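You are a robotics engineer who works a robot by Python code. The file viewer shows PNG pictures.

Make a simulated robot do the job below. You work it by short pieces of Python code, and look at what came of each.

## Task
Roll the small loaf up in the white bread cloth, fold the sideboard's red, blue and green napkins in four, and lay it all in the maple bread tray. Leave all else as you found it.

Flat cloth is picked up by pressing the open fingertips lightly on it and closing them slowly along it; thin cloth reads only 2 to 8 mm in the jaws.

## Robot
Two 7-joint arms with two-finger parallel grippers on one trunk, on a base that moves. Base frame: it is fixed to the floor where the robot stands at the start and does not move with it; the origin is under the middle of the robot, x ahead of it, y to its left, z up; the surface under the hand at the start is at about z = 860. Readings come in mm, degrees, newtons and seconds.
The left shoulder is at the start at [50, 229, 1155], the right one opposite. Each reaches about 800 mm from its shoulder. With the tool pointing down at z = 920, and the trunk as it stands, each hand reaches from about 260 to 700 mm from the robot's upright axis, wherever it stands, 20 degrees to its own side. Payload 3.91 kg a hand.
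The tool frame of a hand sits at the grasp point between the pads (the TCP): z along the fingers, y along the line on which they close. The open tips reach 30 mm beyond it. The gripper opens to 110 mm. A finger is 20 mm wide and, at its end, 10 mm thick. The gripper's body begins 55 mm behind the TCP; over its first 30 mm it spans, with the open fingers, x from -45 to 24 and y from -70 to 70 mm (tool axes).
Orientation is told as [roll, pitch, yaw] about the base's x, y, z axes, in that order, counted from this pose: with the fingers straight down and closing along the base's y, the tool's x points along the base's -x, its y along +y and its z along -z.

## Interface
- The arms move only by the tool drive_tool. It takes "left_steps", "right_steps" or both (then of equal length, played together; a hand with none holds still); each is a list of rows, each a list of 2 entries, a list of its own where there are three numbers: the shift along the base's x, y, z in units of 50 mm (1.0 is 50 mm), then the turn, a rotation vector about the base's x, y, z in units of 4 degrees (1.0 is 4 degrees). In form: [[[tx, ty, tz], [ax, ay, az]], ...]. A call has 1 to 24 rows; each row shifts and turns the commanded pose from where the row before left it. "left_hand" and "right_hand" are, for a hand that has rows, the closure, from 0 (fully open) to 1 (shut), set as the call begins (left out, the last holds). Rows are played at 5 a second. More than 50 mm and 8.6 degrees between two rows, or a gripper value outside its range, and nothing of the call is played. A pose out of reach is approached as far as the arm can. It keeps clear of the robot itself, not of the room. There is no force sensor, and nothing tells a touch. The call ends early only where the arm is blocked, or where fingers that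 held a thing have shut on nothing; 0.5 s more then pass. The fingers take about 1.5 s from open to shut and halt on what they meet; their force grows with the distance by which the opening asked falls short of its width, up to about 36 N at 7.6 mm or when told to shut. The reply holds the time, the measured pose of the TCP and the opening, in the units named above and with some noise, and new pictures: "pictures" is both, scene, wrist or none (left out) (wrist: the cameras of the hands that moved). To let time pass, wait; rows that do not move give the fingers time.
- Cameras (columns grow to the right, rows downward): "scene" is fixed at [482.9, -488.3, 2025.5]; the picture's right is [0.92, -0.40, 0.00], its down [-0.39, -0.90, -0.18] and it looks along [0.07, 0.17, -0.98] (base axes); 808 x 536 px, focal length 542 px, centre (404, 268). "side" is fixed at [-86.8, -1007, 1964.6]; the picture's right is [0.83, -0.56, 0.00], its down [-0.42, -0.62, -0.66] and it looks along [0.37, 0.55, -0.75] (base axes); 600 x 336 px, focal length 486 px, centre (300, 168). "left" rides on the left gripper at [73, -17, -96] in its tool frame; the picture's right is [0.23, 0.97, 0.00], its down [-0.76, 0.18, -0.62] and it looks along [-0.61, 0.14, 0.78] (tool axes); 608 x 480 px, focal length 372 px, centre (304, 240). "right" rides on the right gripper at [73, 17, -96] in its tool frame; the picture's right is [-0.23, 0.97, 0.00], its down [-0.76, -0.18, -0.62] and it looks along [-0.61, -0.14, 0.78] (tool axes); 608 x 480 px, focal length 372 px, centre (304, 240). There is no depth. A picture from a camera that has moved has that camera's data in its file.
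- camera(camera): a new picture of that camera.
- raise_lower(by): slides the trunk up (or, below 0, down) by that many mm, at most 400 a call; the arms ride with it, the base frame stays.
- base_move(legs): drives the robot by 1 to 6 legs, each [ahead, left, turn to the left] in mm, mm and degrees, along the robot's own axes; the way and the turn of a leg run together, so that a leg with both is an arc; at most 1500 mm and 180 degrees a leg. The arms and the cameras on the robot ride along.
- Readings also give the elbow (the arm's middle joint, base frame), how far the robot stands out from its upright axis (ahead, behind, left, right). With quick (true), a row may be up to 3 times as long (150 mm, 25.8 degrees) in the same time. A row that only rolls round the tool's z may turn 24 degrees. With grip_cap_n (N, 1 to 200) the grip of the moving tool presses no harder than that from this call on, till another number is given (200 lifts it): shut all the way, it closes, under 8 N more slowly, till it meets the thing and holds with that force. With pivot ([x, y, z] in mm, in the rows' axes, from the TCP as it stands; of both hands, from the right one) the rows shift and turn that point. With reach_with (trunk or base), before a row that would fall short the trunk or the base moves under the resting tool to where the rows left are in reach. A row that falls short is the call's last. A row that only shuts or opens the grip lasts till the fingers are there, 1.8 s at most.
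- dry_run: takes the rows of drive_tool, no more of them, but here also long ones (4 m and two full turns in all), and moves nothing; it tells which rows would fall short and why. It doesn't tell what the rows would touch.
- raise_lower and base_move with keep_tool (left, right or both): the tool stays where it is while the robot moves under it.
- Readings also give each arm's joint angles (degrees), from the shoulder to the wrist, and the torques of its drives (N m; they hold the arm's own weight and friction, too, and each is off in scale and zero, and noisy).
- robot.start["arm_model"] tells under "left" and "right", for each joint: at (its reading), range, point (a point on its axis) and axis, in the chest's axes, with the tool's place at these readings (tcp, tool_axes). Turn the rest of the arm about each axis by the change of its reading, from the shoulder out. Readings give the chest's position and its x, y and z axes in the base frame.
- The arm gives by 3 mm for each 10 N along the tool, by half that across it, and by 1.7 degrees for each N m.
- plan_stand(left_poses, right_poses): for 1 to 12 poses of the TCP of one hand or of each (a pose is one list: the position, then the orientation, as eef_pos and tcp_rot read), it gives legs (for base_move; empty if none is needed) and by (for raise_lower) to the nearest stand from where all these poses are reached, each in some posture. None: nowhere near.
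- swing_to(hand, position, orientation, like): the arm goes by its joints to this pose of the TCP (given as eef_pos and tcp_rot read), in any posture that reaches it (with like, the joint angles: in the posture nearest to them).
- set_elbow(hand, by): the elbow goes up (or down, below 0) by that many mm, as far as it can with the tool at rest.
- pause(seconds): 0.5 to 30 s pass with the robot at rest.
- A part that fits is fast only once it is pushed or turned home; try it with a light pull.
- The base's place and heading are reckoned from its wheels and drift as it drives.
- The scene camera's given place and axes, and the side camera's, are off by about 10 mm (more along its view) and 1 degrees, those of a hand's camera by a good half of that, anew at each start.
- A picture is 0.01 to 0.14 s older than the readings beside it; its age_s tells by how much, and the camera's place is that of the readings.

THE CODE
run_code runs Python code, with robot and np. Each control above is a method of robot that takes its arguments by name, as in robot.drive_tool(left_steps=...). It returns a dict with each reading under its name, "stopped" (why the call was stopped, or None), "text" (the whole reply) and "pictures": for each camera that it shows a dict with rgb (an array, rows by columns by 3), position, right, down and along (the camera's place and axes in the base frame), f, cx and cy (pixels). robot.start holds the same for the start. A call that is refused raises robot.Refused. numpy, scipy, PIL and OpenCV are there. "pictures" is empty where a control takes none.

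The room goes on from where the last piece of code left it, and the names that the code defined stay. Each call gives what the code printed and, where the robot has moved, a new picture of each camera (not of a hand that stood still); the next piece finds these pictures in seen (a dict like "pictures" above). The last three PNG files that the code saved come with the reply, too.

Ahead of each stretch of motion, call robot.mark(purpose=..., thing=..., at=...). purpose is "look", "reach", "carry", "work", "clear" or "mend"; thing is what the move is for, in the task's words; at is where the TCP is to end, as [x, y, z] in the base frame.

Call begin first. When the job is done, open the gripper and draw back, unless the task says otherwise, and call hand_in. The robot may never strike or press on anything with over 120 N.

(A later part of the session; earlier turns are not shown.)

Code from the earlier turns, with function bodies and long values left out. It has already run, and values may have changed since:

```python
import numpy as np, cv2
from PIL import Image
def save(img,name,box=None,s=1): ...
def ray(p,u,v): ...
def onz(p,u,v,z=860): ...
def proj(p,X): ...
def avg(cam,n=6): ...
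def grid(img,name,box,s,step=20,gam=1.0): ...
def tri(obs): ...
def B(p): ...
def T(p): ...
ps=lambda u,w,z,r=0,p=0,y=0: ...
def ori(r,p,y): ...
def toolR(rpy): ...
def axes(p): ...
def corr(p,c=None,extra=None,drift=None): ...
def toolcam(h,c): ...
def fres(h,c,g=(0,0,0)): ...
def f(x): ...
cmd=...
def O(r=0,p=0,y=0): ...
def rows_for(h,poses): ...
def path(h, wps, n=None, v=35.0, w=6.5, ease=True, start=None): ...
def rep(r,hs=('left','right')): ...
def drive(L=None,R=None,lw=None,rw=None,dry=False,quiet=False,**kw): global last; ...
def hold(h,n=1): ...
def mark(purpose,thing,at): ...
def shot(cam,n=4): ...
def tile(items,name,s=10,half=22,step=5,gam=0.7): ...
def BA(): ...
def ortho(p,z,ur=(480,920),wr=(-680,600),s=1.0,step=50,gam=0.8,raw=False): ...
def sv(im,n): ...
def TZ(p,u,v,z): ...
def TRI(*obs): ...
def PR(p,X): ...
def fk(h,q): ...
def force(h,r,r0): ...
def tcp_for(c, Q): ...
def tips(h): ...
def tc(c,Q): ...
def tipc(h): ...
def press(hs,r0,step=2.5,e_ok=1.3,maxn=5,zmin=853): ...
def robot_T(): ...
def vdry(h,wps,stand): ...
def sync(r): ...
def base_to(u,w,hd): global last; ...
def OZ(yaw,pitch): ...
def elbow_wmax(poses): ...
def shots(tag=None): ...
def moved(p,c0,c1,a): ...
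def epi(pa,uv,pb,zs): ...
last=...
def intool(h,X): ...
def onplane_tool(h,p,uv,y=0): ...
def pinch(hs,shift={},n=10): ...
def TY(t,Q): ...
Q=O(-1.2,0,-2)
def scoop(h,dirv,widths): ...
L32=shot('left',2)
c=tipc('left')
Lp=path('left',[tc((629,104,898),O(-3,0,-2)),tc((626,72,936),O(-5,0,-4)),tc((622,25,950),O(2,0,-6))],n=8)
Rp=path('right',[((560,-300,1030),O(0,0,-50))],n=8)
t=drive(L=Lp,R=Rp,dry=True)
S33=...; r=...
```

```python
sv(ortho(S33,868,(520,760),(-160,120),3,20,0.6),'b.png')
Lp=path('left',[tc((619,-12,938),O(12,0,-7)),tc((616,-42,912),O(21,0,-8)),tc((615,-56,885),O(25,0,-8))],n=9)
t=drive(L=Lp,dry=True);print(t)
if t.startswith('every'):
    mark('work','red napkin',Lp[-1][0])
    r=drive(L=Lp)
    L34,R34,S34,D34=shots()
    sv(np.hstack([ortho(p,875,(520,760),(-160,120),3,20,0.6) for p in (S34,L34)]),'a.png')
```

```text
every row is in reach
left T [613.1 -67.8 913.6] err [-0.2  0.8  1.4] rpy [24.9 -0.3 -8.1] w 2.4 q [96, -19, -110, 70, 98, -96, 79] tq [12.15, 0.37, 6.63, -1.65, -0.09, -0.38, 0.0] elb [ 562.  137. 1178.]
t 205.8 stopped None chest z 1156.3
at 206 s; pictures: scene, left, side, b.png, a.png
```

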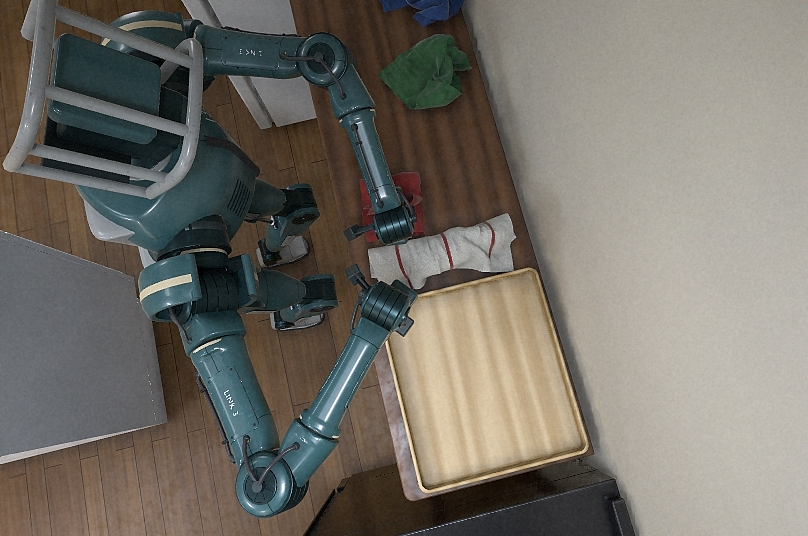

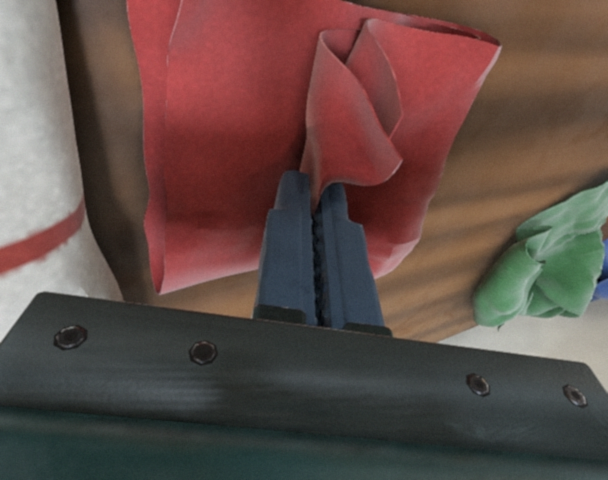

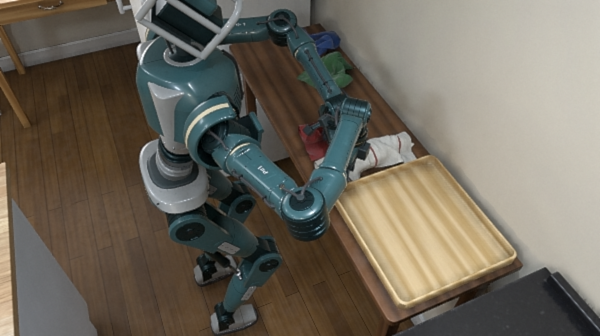

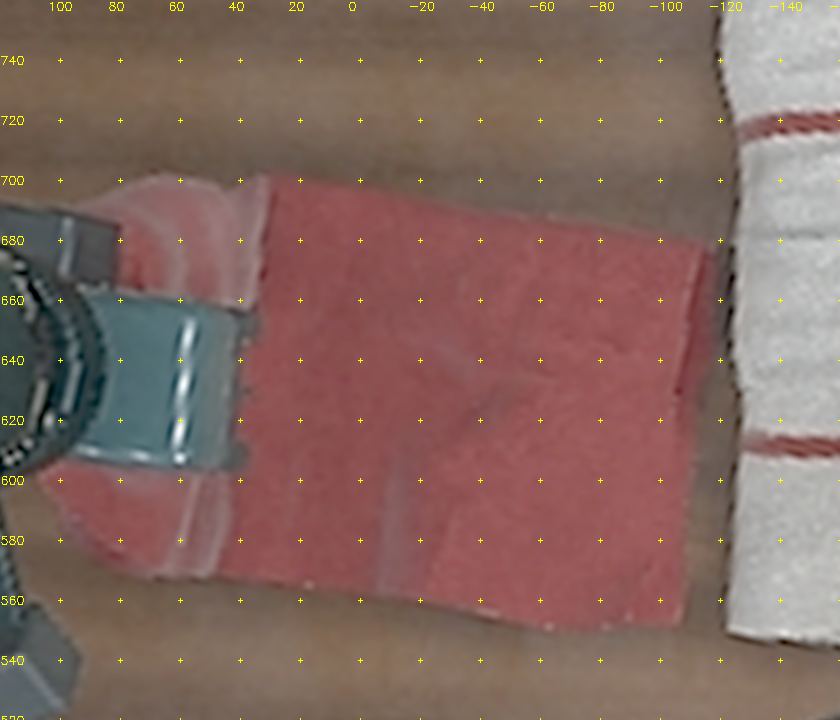

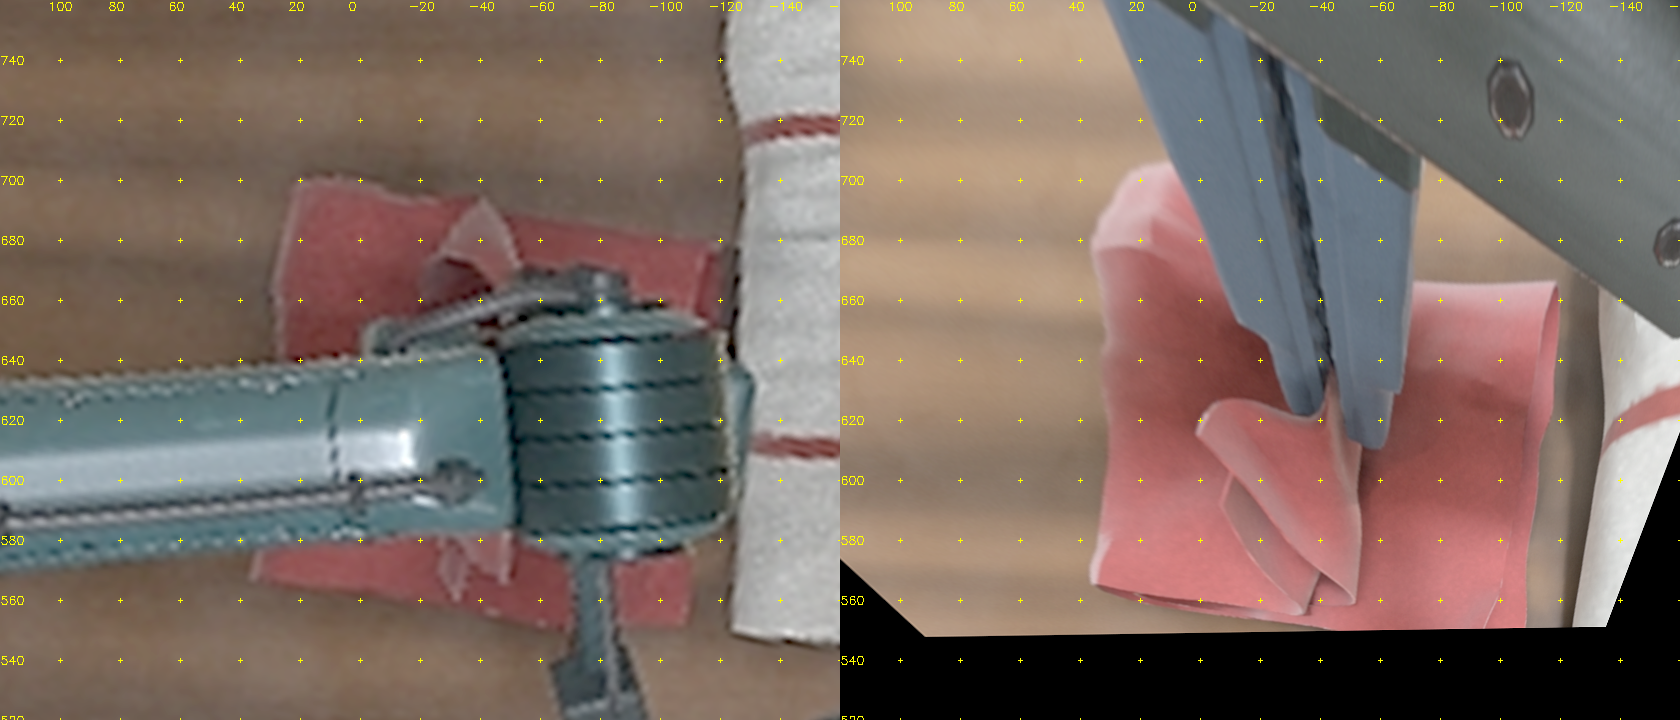

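```python
import inspect
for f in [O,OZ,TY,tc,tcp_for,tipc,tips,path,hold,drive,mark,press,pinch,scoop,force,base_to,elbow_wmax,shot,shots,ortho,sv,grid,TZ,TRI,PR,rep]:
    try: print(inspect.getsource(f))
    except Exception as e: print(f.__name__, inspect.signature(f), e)
L,R_,S,D=shots()
sv(ortho(S,866,(480,920),(-300,620),1.3,50,1.0),'a')
```

```text
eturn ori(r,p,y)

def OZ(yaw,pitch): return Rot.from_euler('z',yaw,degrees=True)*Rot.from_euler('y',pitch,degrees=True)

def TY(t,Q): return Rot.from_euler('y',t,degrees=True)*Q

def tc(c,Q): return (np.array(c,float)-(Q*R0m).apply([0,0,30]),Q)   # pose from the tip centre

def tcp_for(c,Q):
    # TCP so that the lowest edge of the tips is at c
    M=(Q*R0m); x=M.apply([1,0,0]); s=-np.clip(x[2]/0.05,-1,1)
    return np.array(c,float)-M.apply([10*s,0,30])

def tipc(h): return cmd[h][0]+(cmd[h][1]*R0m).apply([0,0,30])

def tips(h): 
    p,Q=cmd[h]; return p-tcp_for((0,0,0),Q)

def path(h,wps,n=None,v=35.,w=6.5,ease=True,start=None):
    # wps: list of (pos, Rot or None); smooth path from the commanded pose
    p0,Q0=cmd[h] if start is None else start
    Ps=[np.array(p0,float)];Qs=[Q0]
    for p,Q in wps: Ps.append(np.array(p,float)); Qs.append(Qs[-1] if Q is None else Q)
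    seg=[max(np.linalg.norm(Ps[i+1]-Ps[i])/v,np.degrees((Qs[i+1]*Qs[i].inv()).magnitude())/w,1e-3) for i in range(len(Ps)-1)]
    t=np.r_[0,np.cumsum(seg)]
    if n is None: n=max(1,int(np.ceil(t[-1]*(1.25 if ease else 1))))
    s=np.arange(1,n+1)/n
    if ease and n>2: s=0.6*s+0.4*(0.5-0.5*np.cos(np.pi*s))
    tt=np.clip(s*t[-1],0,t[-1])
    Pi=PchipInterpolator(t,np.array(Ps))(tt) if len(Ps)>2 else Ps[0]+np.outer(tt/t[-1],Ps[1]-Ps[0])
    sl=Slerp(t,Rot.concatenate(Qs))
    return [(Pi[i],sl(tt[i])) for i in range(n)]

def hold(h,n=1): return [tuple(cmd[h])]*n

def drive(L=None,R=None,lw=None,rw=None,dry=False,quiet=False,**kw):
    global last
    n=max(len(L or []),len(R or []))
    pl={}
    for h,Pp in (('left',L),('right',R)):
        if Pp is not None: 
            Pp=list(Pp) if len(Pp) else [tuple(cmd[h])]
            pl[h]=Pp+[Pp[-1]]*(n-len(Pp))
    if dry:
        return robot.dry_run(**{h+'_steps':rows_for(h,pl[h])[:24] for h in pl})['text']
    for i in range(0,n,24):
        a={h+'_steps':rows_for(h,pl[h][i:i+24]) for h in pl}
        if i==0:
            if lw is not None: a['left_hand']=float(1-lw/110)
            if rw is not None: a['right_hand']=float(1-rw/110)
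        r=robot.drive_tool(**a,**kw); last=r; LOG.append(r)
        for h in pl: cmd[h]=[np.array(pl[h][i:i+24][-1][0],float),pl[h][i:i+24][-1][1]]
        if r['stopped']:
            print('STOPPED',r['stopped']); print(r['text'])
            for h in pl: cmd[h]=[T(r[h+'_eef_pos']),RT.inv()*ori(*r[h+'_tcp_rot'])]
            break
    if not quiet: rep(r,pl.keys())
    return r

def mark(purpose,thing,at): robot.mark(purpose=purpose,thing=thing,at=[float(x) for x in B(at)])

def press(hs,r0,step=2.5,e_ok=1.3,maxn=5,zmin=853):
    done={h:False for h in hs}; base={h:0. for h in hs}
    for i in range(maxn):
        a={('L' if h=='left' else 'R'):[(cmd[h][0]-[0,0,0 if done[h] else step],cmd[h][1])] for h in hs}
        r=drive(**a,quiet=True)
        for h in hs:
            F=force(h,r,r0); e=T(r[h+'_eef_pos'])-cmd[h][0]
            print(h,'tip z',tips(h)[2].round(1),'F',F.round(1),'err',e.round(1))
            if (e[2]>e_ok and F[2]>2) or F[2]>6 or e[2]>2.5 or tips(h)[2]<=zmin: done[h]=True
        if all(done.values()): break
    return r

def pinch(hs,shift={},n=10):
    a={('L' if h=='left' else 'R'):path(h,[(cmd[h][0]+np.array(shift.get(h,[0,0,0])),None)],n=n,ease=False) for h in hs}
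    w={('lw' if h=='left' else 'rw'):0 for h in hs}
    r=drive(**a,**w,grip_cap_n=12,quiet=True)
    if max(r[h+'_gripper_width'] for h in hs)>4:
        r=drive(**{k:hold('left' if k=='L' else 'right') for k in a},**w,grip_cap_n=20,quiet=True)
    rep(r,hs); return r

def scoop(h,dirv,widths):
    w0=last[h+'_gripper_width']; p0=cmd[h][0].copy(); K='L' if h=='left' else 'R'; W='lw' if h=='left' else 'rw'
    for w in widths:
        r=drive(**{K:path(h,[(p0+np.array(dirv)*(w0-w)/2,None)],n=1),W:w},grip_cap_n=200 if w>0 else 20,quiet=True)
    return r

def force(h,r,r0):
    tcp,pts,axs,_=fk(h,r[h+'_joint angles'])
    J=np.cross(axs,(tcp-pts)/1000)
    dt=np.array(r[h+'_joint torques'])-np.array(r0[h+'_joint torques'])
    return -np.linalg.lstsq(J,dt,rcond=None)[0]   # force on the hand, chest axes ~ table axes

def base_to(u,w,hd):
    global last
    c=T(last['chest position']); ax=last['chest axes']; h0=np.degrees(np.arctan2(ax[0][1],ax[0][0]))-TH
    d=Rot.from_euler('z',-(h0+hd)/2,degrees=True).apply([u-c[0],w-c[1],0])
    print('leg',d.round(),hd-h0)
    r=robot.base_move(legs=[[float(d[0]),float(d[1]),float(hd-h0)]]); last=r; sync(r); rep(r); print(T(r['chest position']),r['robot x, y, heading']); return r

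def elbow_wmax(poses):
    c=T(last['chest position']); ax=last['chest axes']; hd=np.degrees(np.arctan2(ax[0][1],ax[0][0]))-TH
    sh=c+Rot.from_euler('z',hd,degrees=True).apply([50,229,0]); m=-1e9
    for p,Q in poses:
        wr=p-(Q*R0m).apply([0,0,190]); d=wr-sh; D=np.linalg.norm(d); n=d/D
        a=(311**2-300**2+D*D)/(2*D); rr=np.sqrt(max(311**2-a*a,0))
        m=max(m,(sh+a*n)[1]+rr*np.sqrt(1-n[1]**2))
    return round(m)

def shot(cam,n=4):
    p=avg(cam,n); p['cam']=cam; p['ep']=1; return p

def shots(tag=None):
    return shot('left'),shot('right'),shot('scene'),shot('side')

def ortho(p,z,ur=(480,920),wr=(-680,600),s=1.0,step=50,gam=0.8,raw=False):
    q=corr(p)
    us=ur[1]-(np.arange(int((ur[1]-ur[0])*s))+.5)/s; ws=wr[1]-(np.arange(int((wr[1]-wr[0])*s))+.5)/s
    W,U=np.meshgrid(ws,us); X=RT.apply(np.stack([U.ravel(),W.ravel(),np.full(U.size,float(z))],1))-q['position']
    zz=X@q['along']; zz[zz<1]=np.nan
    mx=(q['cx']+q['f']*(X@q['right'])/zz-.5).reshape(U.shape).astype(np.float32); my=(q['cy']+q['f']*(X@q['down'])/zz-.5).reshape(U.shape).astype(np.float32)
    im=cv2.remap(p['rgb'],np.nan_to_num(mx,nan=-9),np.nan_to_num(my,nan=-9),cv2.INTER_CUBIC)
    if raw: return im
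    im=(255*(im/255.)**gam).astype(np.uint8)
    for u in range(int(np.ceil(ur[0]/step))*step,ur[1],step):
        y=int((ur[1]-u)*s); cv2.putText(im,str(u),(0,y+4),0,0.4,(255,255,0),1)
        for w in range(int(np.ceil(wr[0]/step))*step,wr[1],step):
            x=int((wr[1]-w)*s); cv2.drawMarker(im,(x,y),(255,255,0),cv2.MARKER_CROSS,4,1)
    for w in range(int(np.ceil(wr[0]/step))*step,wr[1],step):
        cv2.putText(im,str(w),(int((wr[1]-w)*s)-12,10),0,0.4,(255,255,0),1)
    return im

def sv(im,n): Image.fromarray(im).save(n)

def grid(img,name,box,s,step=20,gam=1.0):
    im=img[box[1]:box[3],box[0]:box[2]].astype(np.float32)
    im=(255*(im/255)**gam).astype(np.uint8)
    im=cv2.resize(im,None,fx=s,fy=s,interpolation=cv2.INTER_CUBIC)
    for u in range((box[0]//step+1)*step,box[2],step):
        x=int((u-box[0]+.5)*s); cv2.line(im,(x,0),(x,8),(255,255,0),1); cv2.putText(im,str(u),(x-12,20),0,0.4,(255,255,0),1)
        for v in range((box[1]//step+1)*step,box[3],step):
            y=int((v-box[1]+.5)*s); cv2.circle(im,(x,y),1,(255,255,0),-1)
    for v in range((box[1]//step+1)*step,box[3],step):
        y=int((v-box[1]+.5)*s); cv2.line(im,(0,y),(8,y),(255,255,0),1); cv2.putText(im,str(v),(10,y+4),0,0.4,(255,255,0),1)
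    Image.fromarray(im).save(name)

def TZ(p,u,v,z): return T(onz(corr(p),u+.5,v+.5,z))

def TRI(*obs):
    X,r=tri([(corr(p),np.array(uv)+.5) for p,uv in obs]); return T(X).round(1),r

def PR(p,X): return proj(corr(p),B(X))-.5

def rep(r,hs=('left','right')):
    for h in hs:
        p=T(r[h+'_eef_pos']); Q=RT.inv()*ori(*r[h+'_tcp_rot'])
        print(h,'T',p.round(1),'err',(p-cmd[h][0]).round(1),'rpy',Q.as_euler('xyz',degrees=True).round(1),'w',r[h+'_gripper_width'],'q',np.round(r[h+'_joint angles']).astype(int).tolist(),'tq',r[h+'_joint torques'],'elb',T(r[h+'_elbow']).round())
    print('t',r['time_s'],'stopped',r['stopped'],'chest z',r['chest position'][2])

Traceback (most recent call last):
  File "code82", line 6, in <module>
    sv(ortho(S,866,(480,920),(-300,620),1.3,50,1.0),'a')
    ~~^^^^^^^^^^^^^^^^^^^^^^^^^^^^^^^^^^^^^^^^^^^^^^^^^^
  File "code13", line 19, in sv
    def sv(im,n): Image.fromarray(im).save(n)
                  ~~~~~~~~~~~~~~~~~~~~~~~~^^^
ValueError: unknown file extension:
at 206 s; pictures: none, as the robot has not moved
```

```python
sv(ortho(S,866,(480,920),(-300,620),1.3,50,1.0),'a.png')
Image.fromarray(L['rgb']).resize((1216,960),Image.BICUBIC).save('b.png')
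grid(D['rgb'],'c.png',(200,60,480,240),4,20,0.9)
print(cmd['left'][0],tipc('left'),tips('left'))
rep(last)
```

```text
[613.23548718 -68.5551611  912.18923361] [615. -56. 885.] [615. -56. 885.]
left T [613.1 -67.8 913.6] err [-0.2  0.8  1.4] rpy [24.9 -0.3 -8.1] w 2.4 q [96, -19, -110, 70, 98, -96, 79] tq [12.15, 0.37, 6.63, -1.65, -0.09, -0.38, 0.0] elb [ 562.  137. 1178.]
right T [ 559.8 -299.1 1030.2] err [-0.2  0.9  0.2] rpy [ -0.1  -0.2 -50.1] w 29.8 q [131, 78, -121, 127, -78, 93, -83] tq [5.57, -4.71, 4.78, -0.39, 0.09, -0.01, 0.16] elb [ 341. -504. 1202.]
t 205.8 stopped None chest z 1156.3
at 206 s; pictures: a.png, b.png, c.png
```

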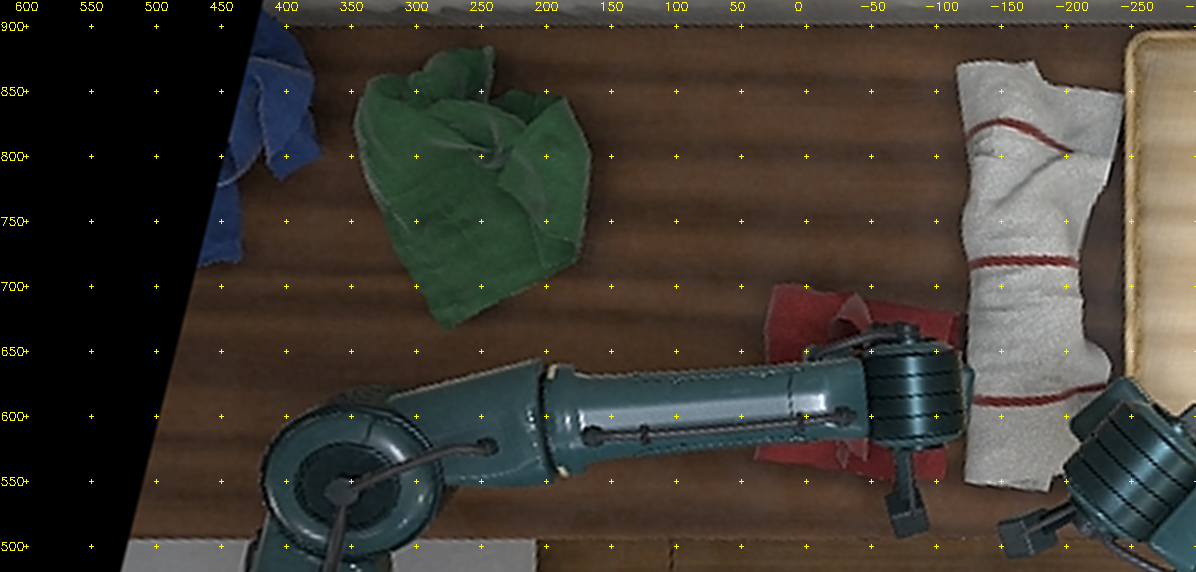

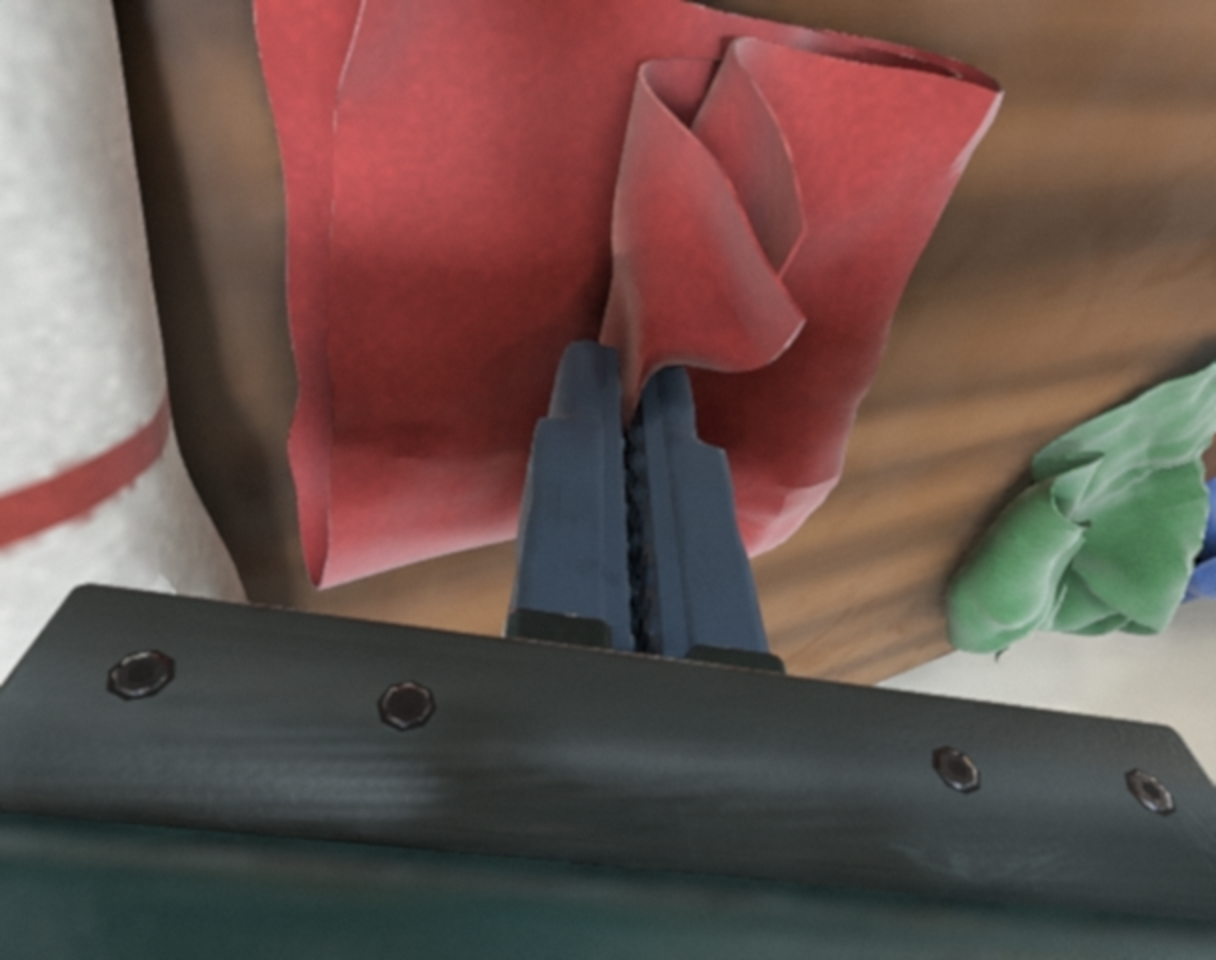

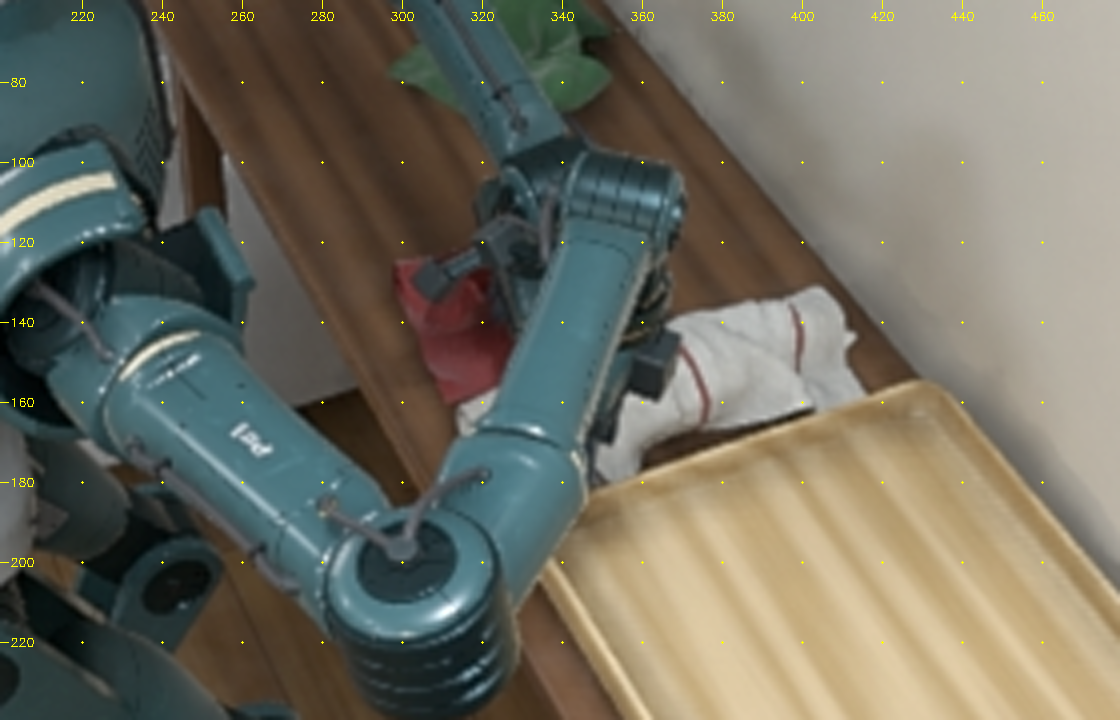

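```python
Q=cmd['left'][1]; c=tipc('left')
mark('clear','red napkin',tc((617,-58,935),O(12,0,-14))[0])
P1=path('left',[tc(c+[0,-7,-2],Q)],n=2,ease=False)
P2=path('left',[tc(c+[0,-14,22],O(22,0,-8)),tc((617,-58,935),O(12,0,-14))],start=P1[-1],n=4)
print(drive(L=P1+P2,dry=True))
r=drive(L=P1+P2,lw=24,grip_cap_n=200)
L,R_,S,D=shots()
sv(ortho(S,866,(500,760),(-200,120),3,50,1.0),'a.png')
Image.fromarray(L['rgb']).resize((1216,960),Image.BICUBIC).save('b.png')
Image.fromarray(R_['rgb']).resize((1216,960),Image.BICUBIC).save('c.png')
```

```text
every row is in reach
left T [615.5 -63.9 965.3] err [0.1 0.2 1. ] rpy [ 12.   -0.1 -13.9] w 23.5 q [101, -8, -102, 82, 99, -90, 74] tq [11.84, -0.17, 6.8, -2.13, -0.1, -0.2, 0.02] elb [ 574.  192. 1208.]
t 207.6 stopped None chest z 1156.3
at 208 s; pictures: scene, left, side, a.png, b.png, c.png
```

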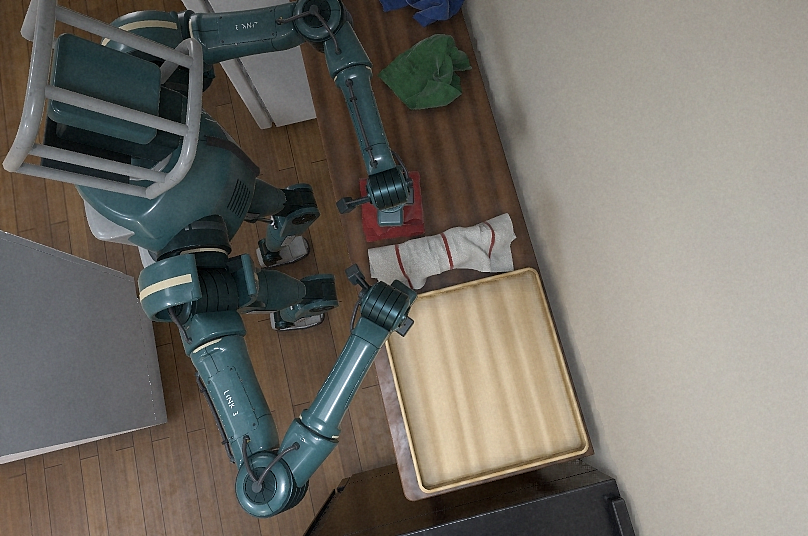

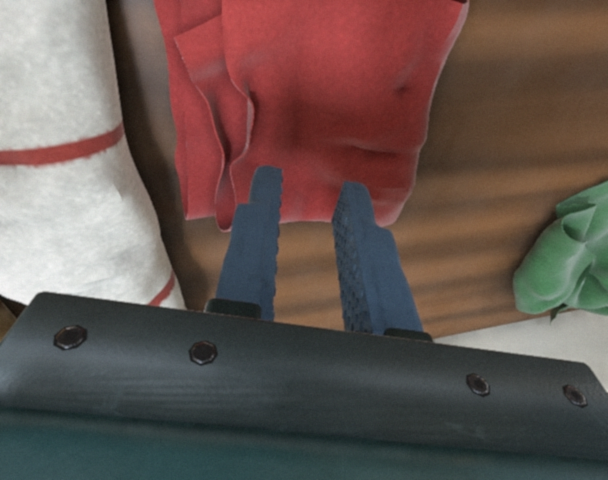

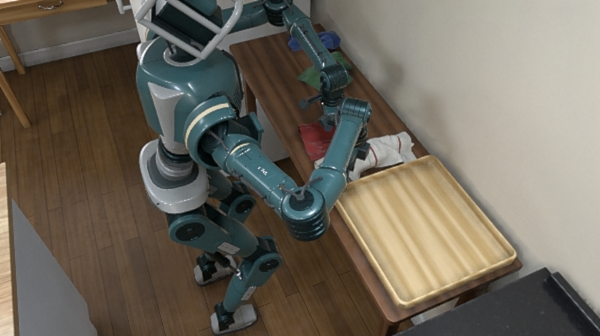

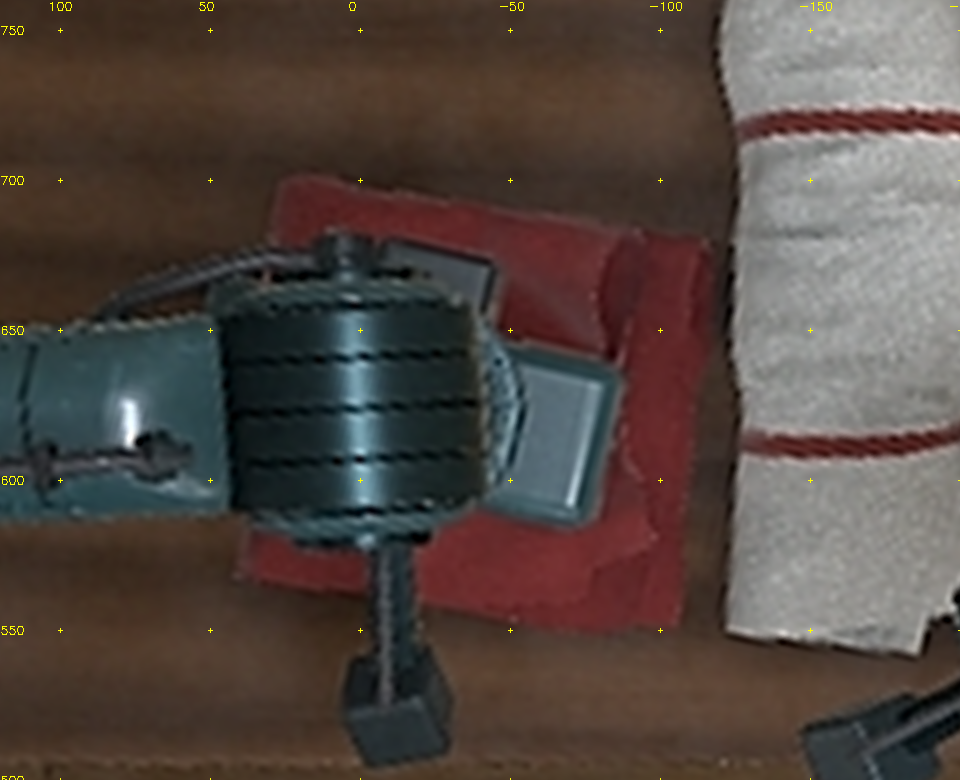

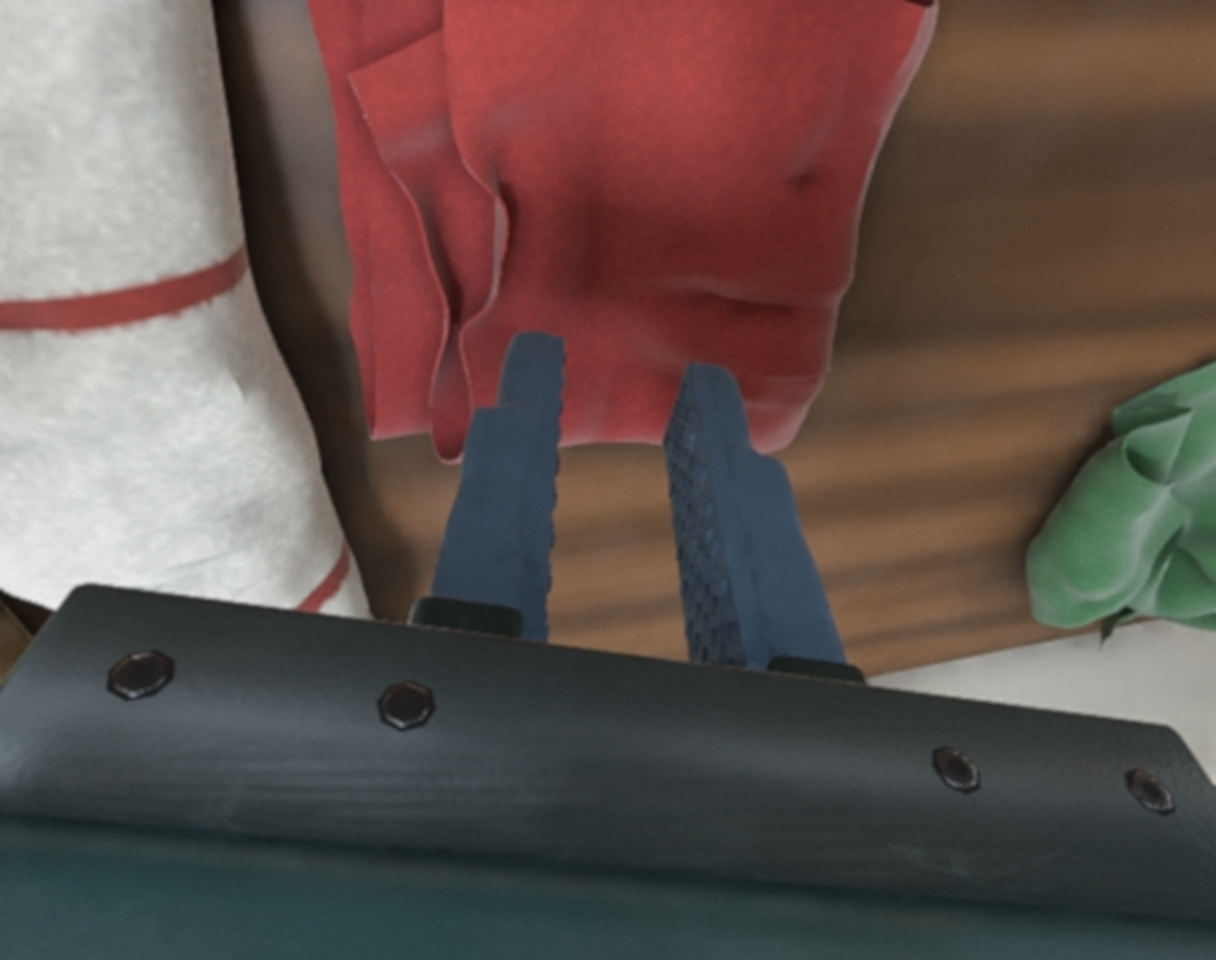

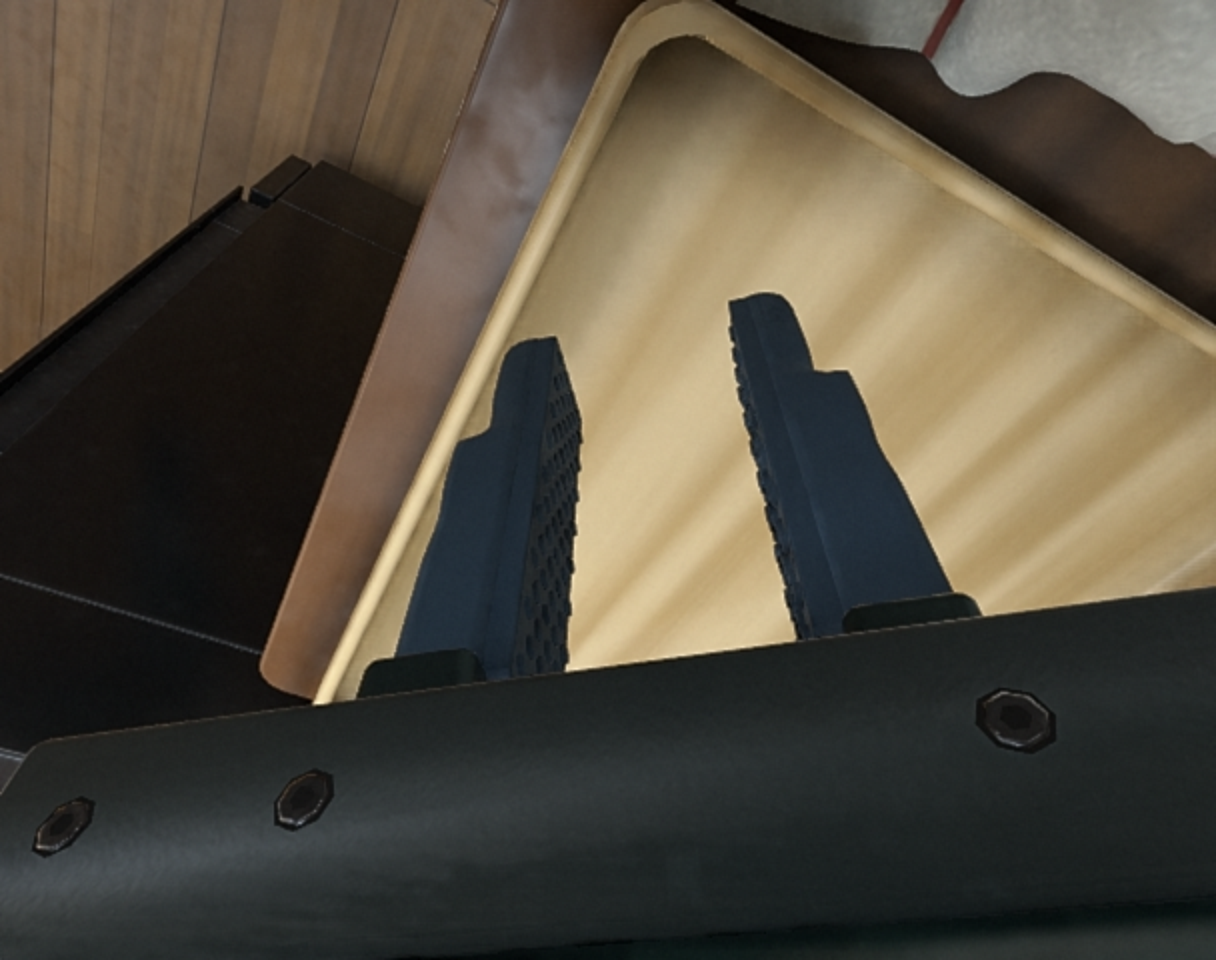

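```python
sv(ortho(L,870,(530,730),(-150,70),4.5,20,0.9),'a.png')
for nm,uv in dict(c3=(175,38),ed4top=(222,20),ed4b=(230,80),wave=(252,105),e4=(233,175),spine_top=(224,230),spine_bot=(187,219),e1=(157,5),fold_near=(467,2),fold_far=(392,224)).items():
    print(nm,[TZ(L,*uv,z)[:2].round() for z in (864,870,880)])
```

```text
c3 [array([ 575., -102.]), array([ 573., -102.]), array([ 571., -101.])]
ed4top [array([569., -80.]), array([567., -80.]), array([565., -81.])]
ed4b [array([595., -80.]), array([593., -81.]), array([589., -81.])]
wave [array([608., -71.]), array([606., -71.]), array([602., -72.])]
e4 [array([649., -86.]), array([645., -86.]), array([639., -86.])]
spine_top [array([690., -98.]), array([685., -98.]), array([677., -97.])]
spine_bot [array([ 677., -119.]), array([ 672., -118.]), array([ 665., -116.])]
e1 [array([ 562., -106.]), array([ 561., -106.]), array([ 559., -105.])]
fold_near [array([568.,  40.]), array([566.,  36.]), array([564.,  30.])]
fold_far [array([708.,  23.]), array([702.,  19.]), array([693.,  14.])]
at 208 s; pictures: a.png
```

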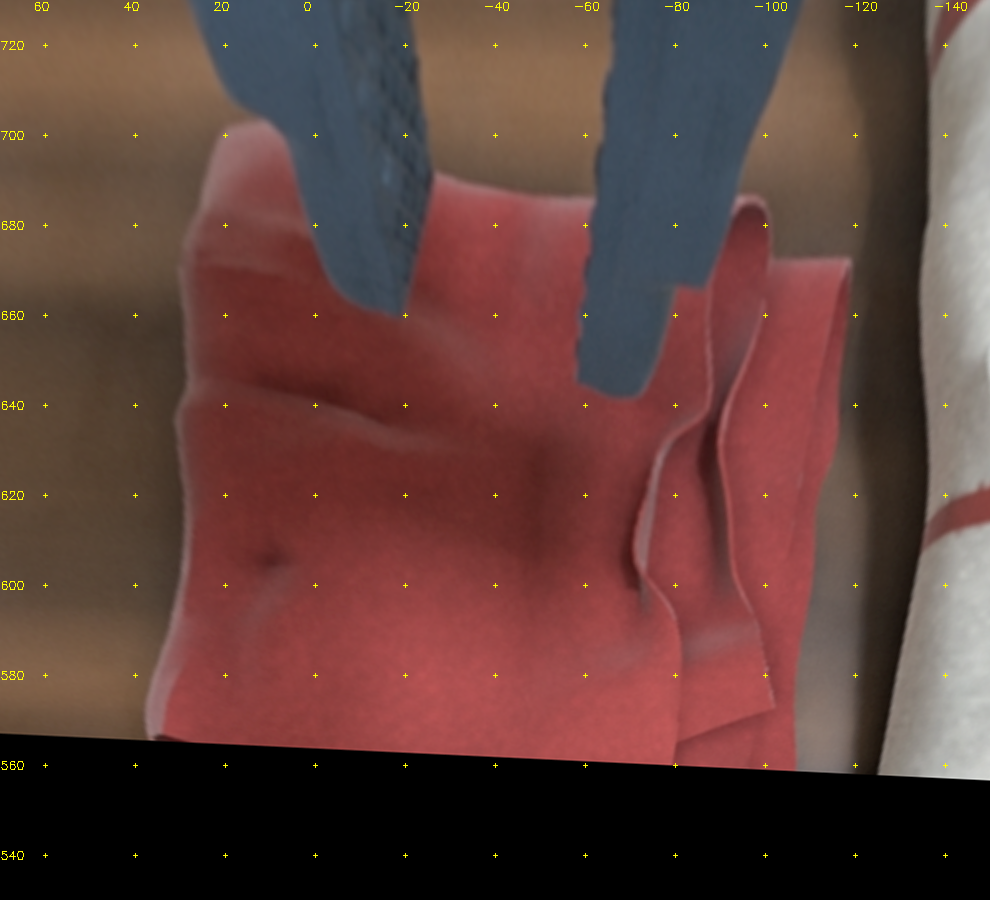

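```python
Q=O(0,0,-8)
mark('work','red napkin',tc((607,-55,864),Q)[0])
P=path('left',[tc((609,-36,890),Q),tc((609,-33,871),Q)],v=25)
print(drive(L=P,dry=True))
r0=drive(L=P)
r=press(['left'],r0,step=2.5,e_ok=1.0,maxn=4)
L=shot('left')
sv(ortho(L,868,(530,730),(-150,70),4.5,20,0.9),'a.png')
```

```text
every row is in reach
left T [609.4 -32.8 901.4] err [0.4 0.2 0.4] rpy [ 0.2  0.  -8. ] w 23.5 q [92, 4, -104, 94, 92, -76, 81] tq [12.19, -0.89, 7.42, -0.75, 0.04, -0.05, 0.06] elb [ 585.  257. 1165.]
t 208.9 stopped None chest z 1156.3
left tip z 868.5 F [-0.8  1.4  1.2] err [0.2 0.5 0.6]
left tip z 866.0 F [-0.7  1.1  0.8] err [0.4 0.4 1.3]
left tip z 863.5 F [-0.7  0.8  0.3] err [0.2 0.5 0.5]
left tip z 861.0 F [-0.6  1.5  1.1] err [0.3 0.5 0.7]
at 211 s; pictures: scene, left, side, a.png
```

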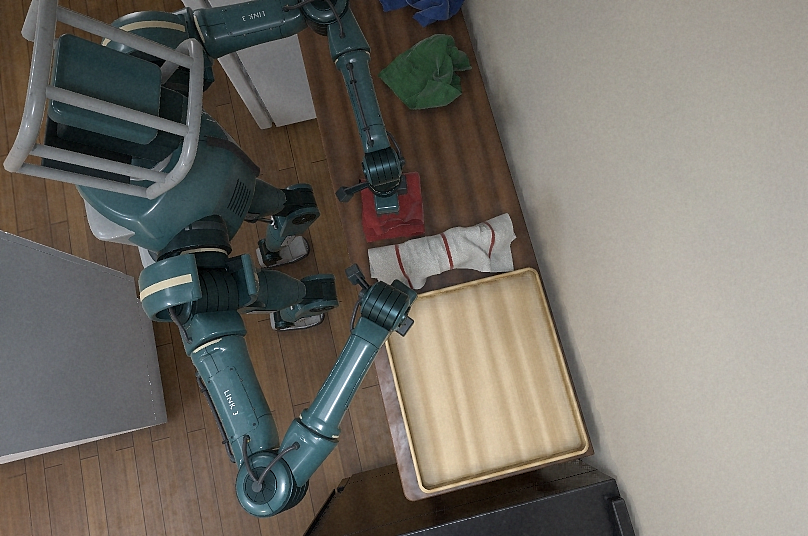

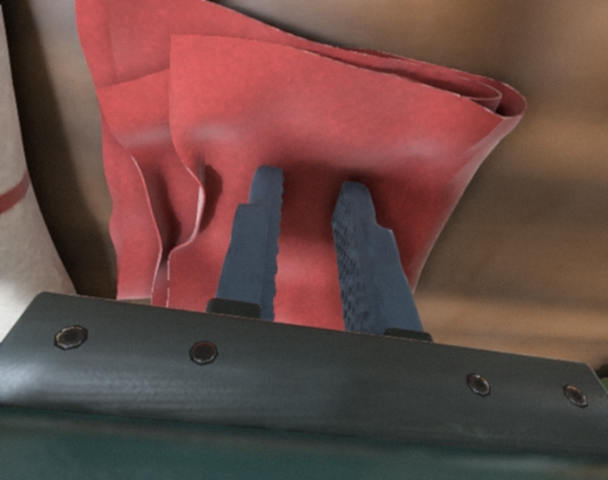

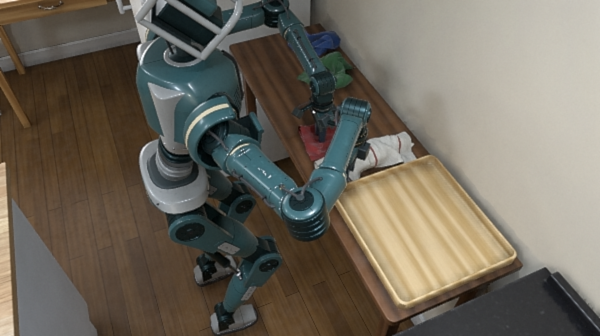

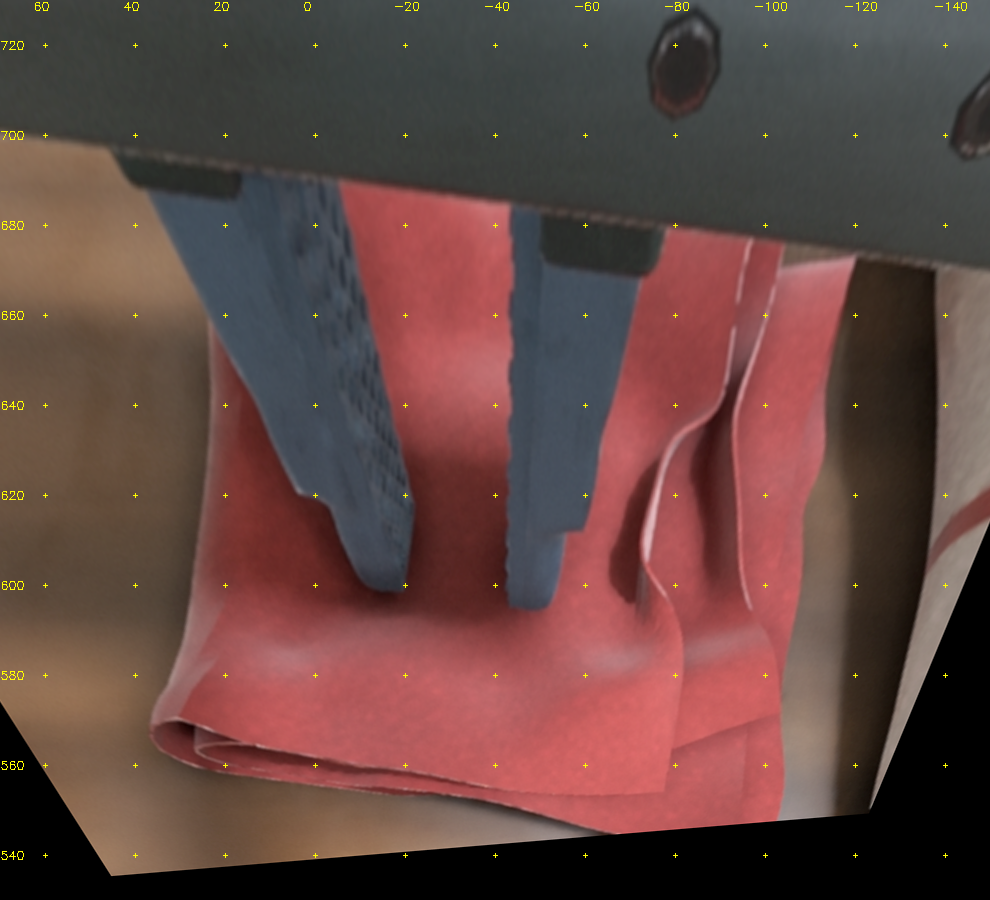

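```python
P=path('left',[(cmd['left'][0]+[-4,-21,0],None)],n=5)
r=drive(L=P); print(force('left',r,r0))
L=shot('left')
sv(ortho(L,868,(530,730),(-150,70),4.5,20,0.9),'a.png')
```

```text
left T [605.3 -53.3 891.8] err [0.3 0.7 0.8] rpy [ 0.2  0.  -8. ] w 23.5 q [92, 0, -105, 91, 92, -75, 82] tq [11.93, -1.34, 7.59, -1.34, 0.08, -0.09, 0.04] elb [ 585.  236. 1160.]
t 212.1 stopped None chest z 1155.1
[-0.89843269  1.72672078  1.23513743]
at 212 s; pictures: scene, left, side, a.png
```

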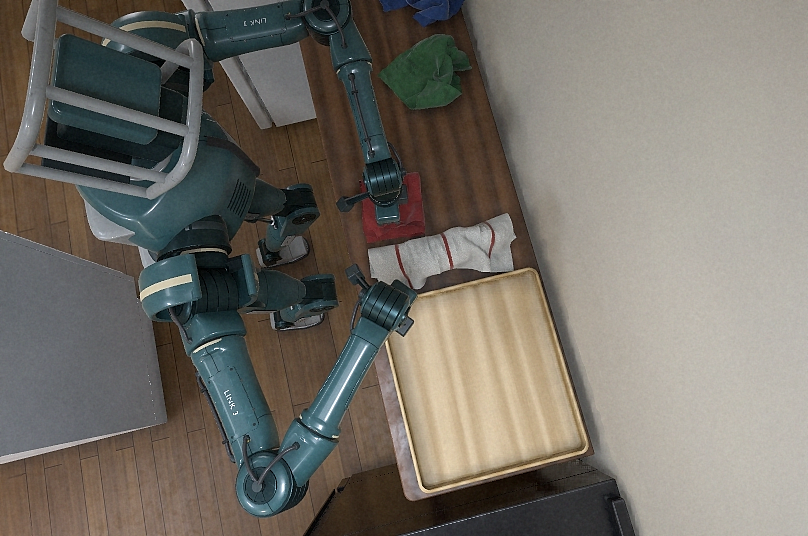

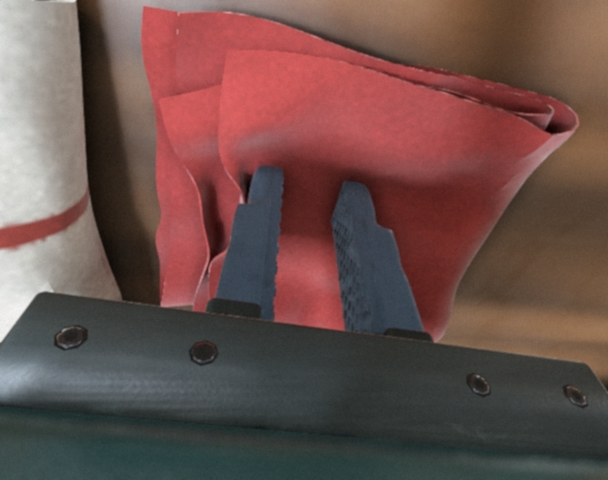

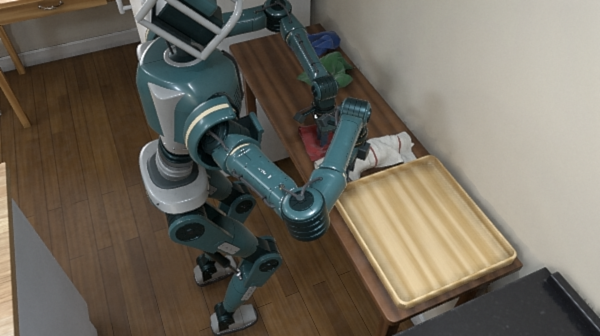

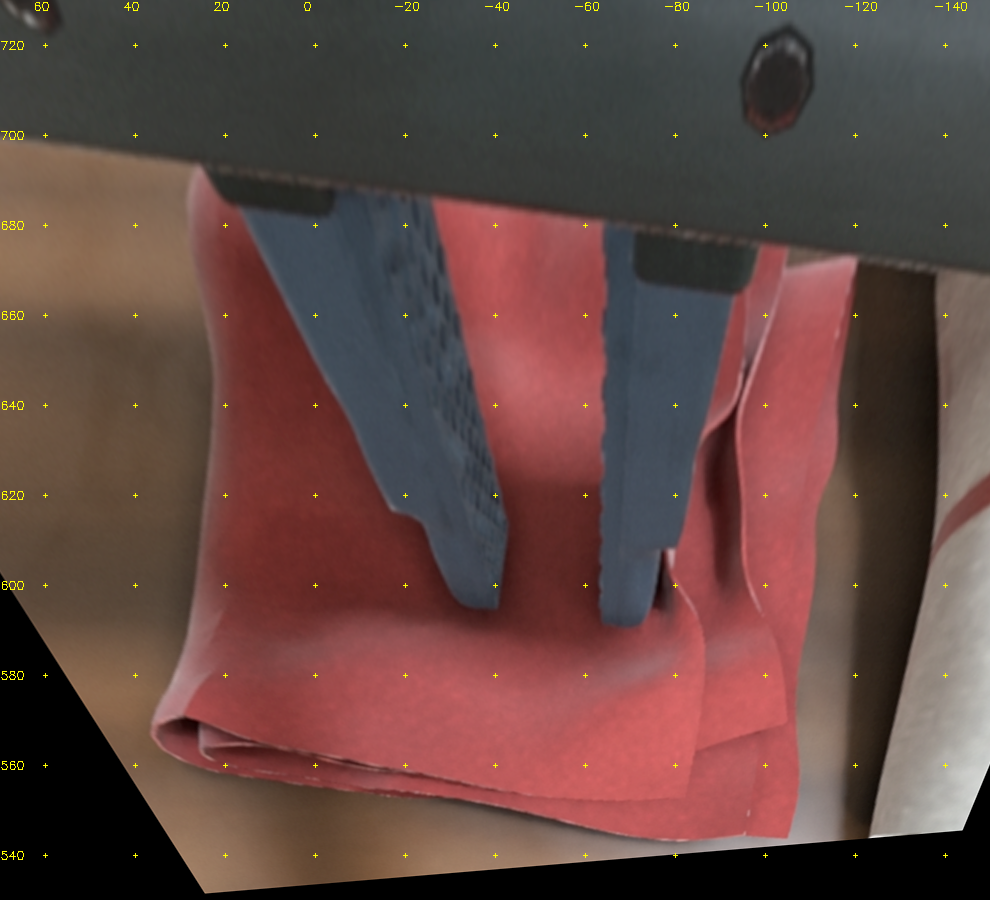

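```python
P1=path('left',[(cmd['left'][0]+[0,0,-2.5],None)],n=1)
P=P1+path('left',[(P1[-1][0]+[-2,-14,0],None)],n=4,start=P1[-1])
r=drive(L=P); print(force('left',r,r0))
L=shot('left')
sv(ortho(L,866,(530,730),(-150,70),4.5,20,0.9),'a.png')
```

```text
left T [603.6 -67.2 889.8] err [0.6 0.8 1.3] rpy [ 0.2  0.  -8. ] w 23.5 q [91, -2, -105, 88, 92, -75, 82] tq [10.98, -1.65, 6.94, -1.08, 0.12, 0.08, 0.05] elb [ 583.  222. 1156.]
t 213.4 stopped None chest z 1155.1
[-0.41785193  2.28368034  3.7807859 ]
at 213 s; pictures: scene, left, side, a.png
```

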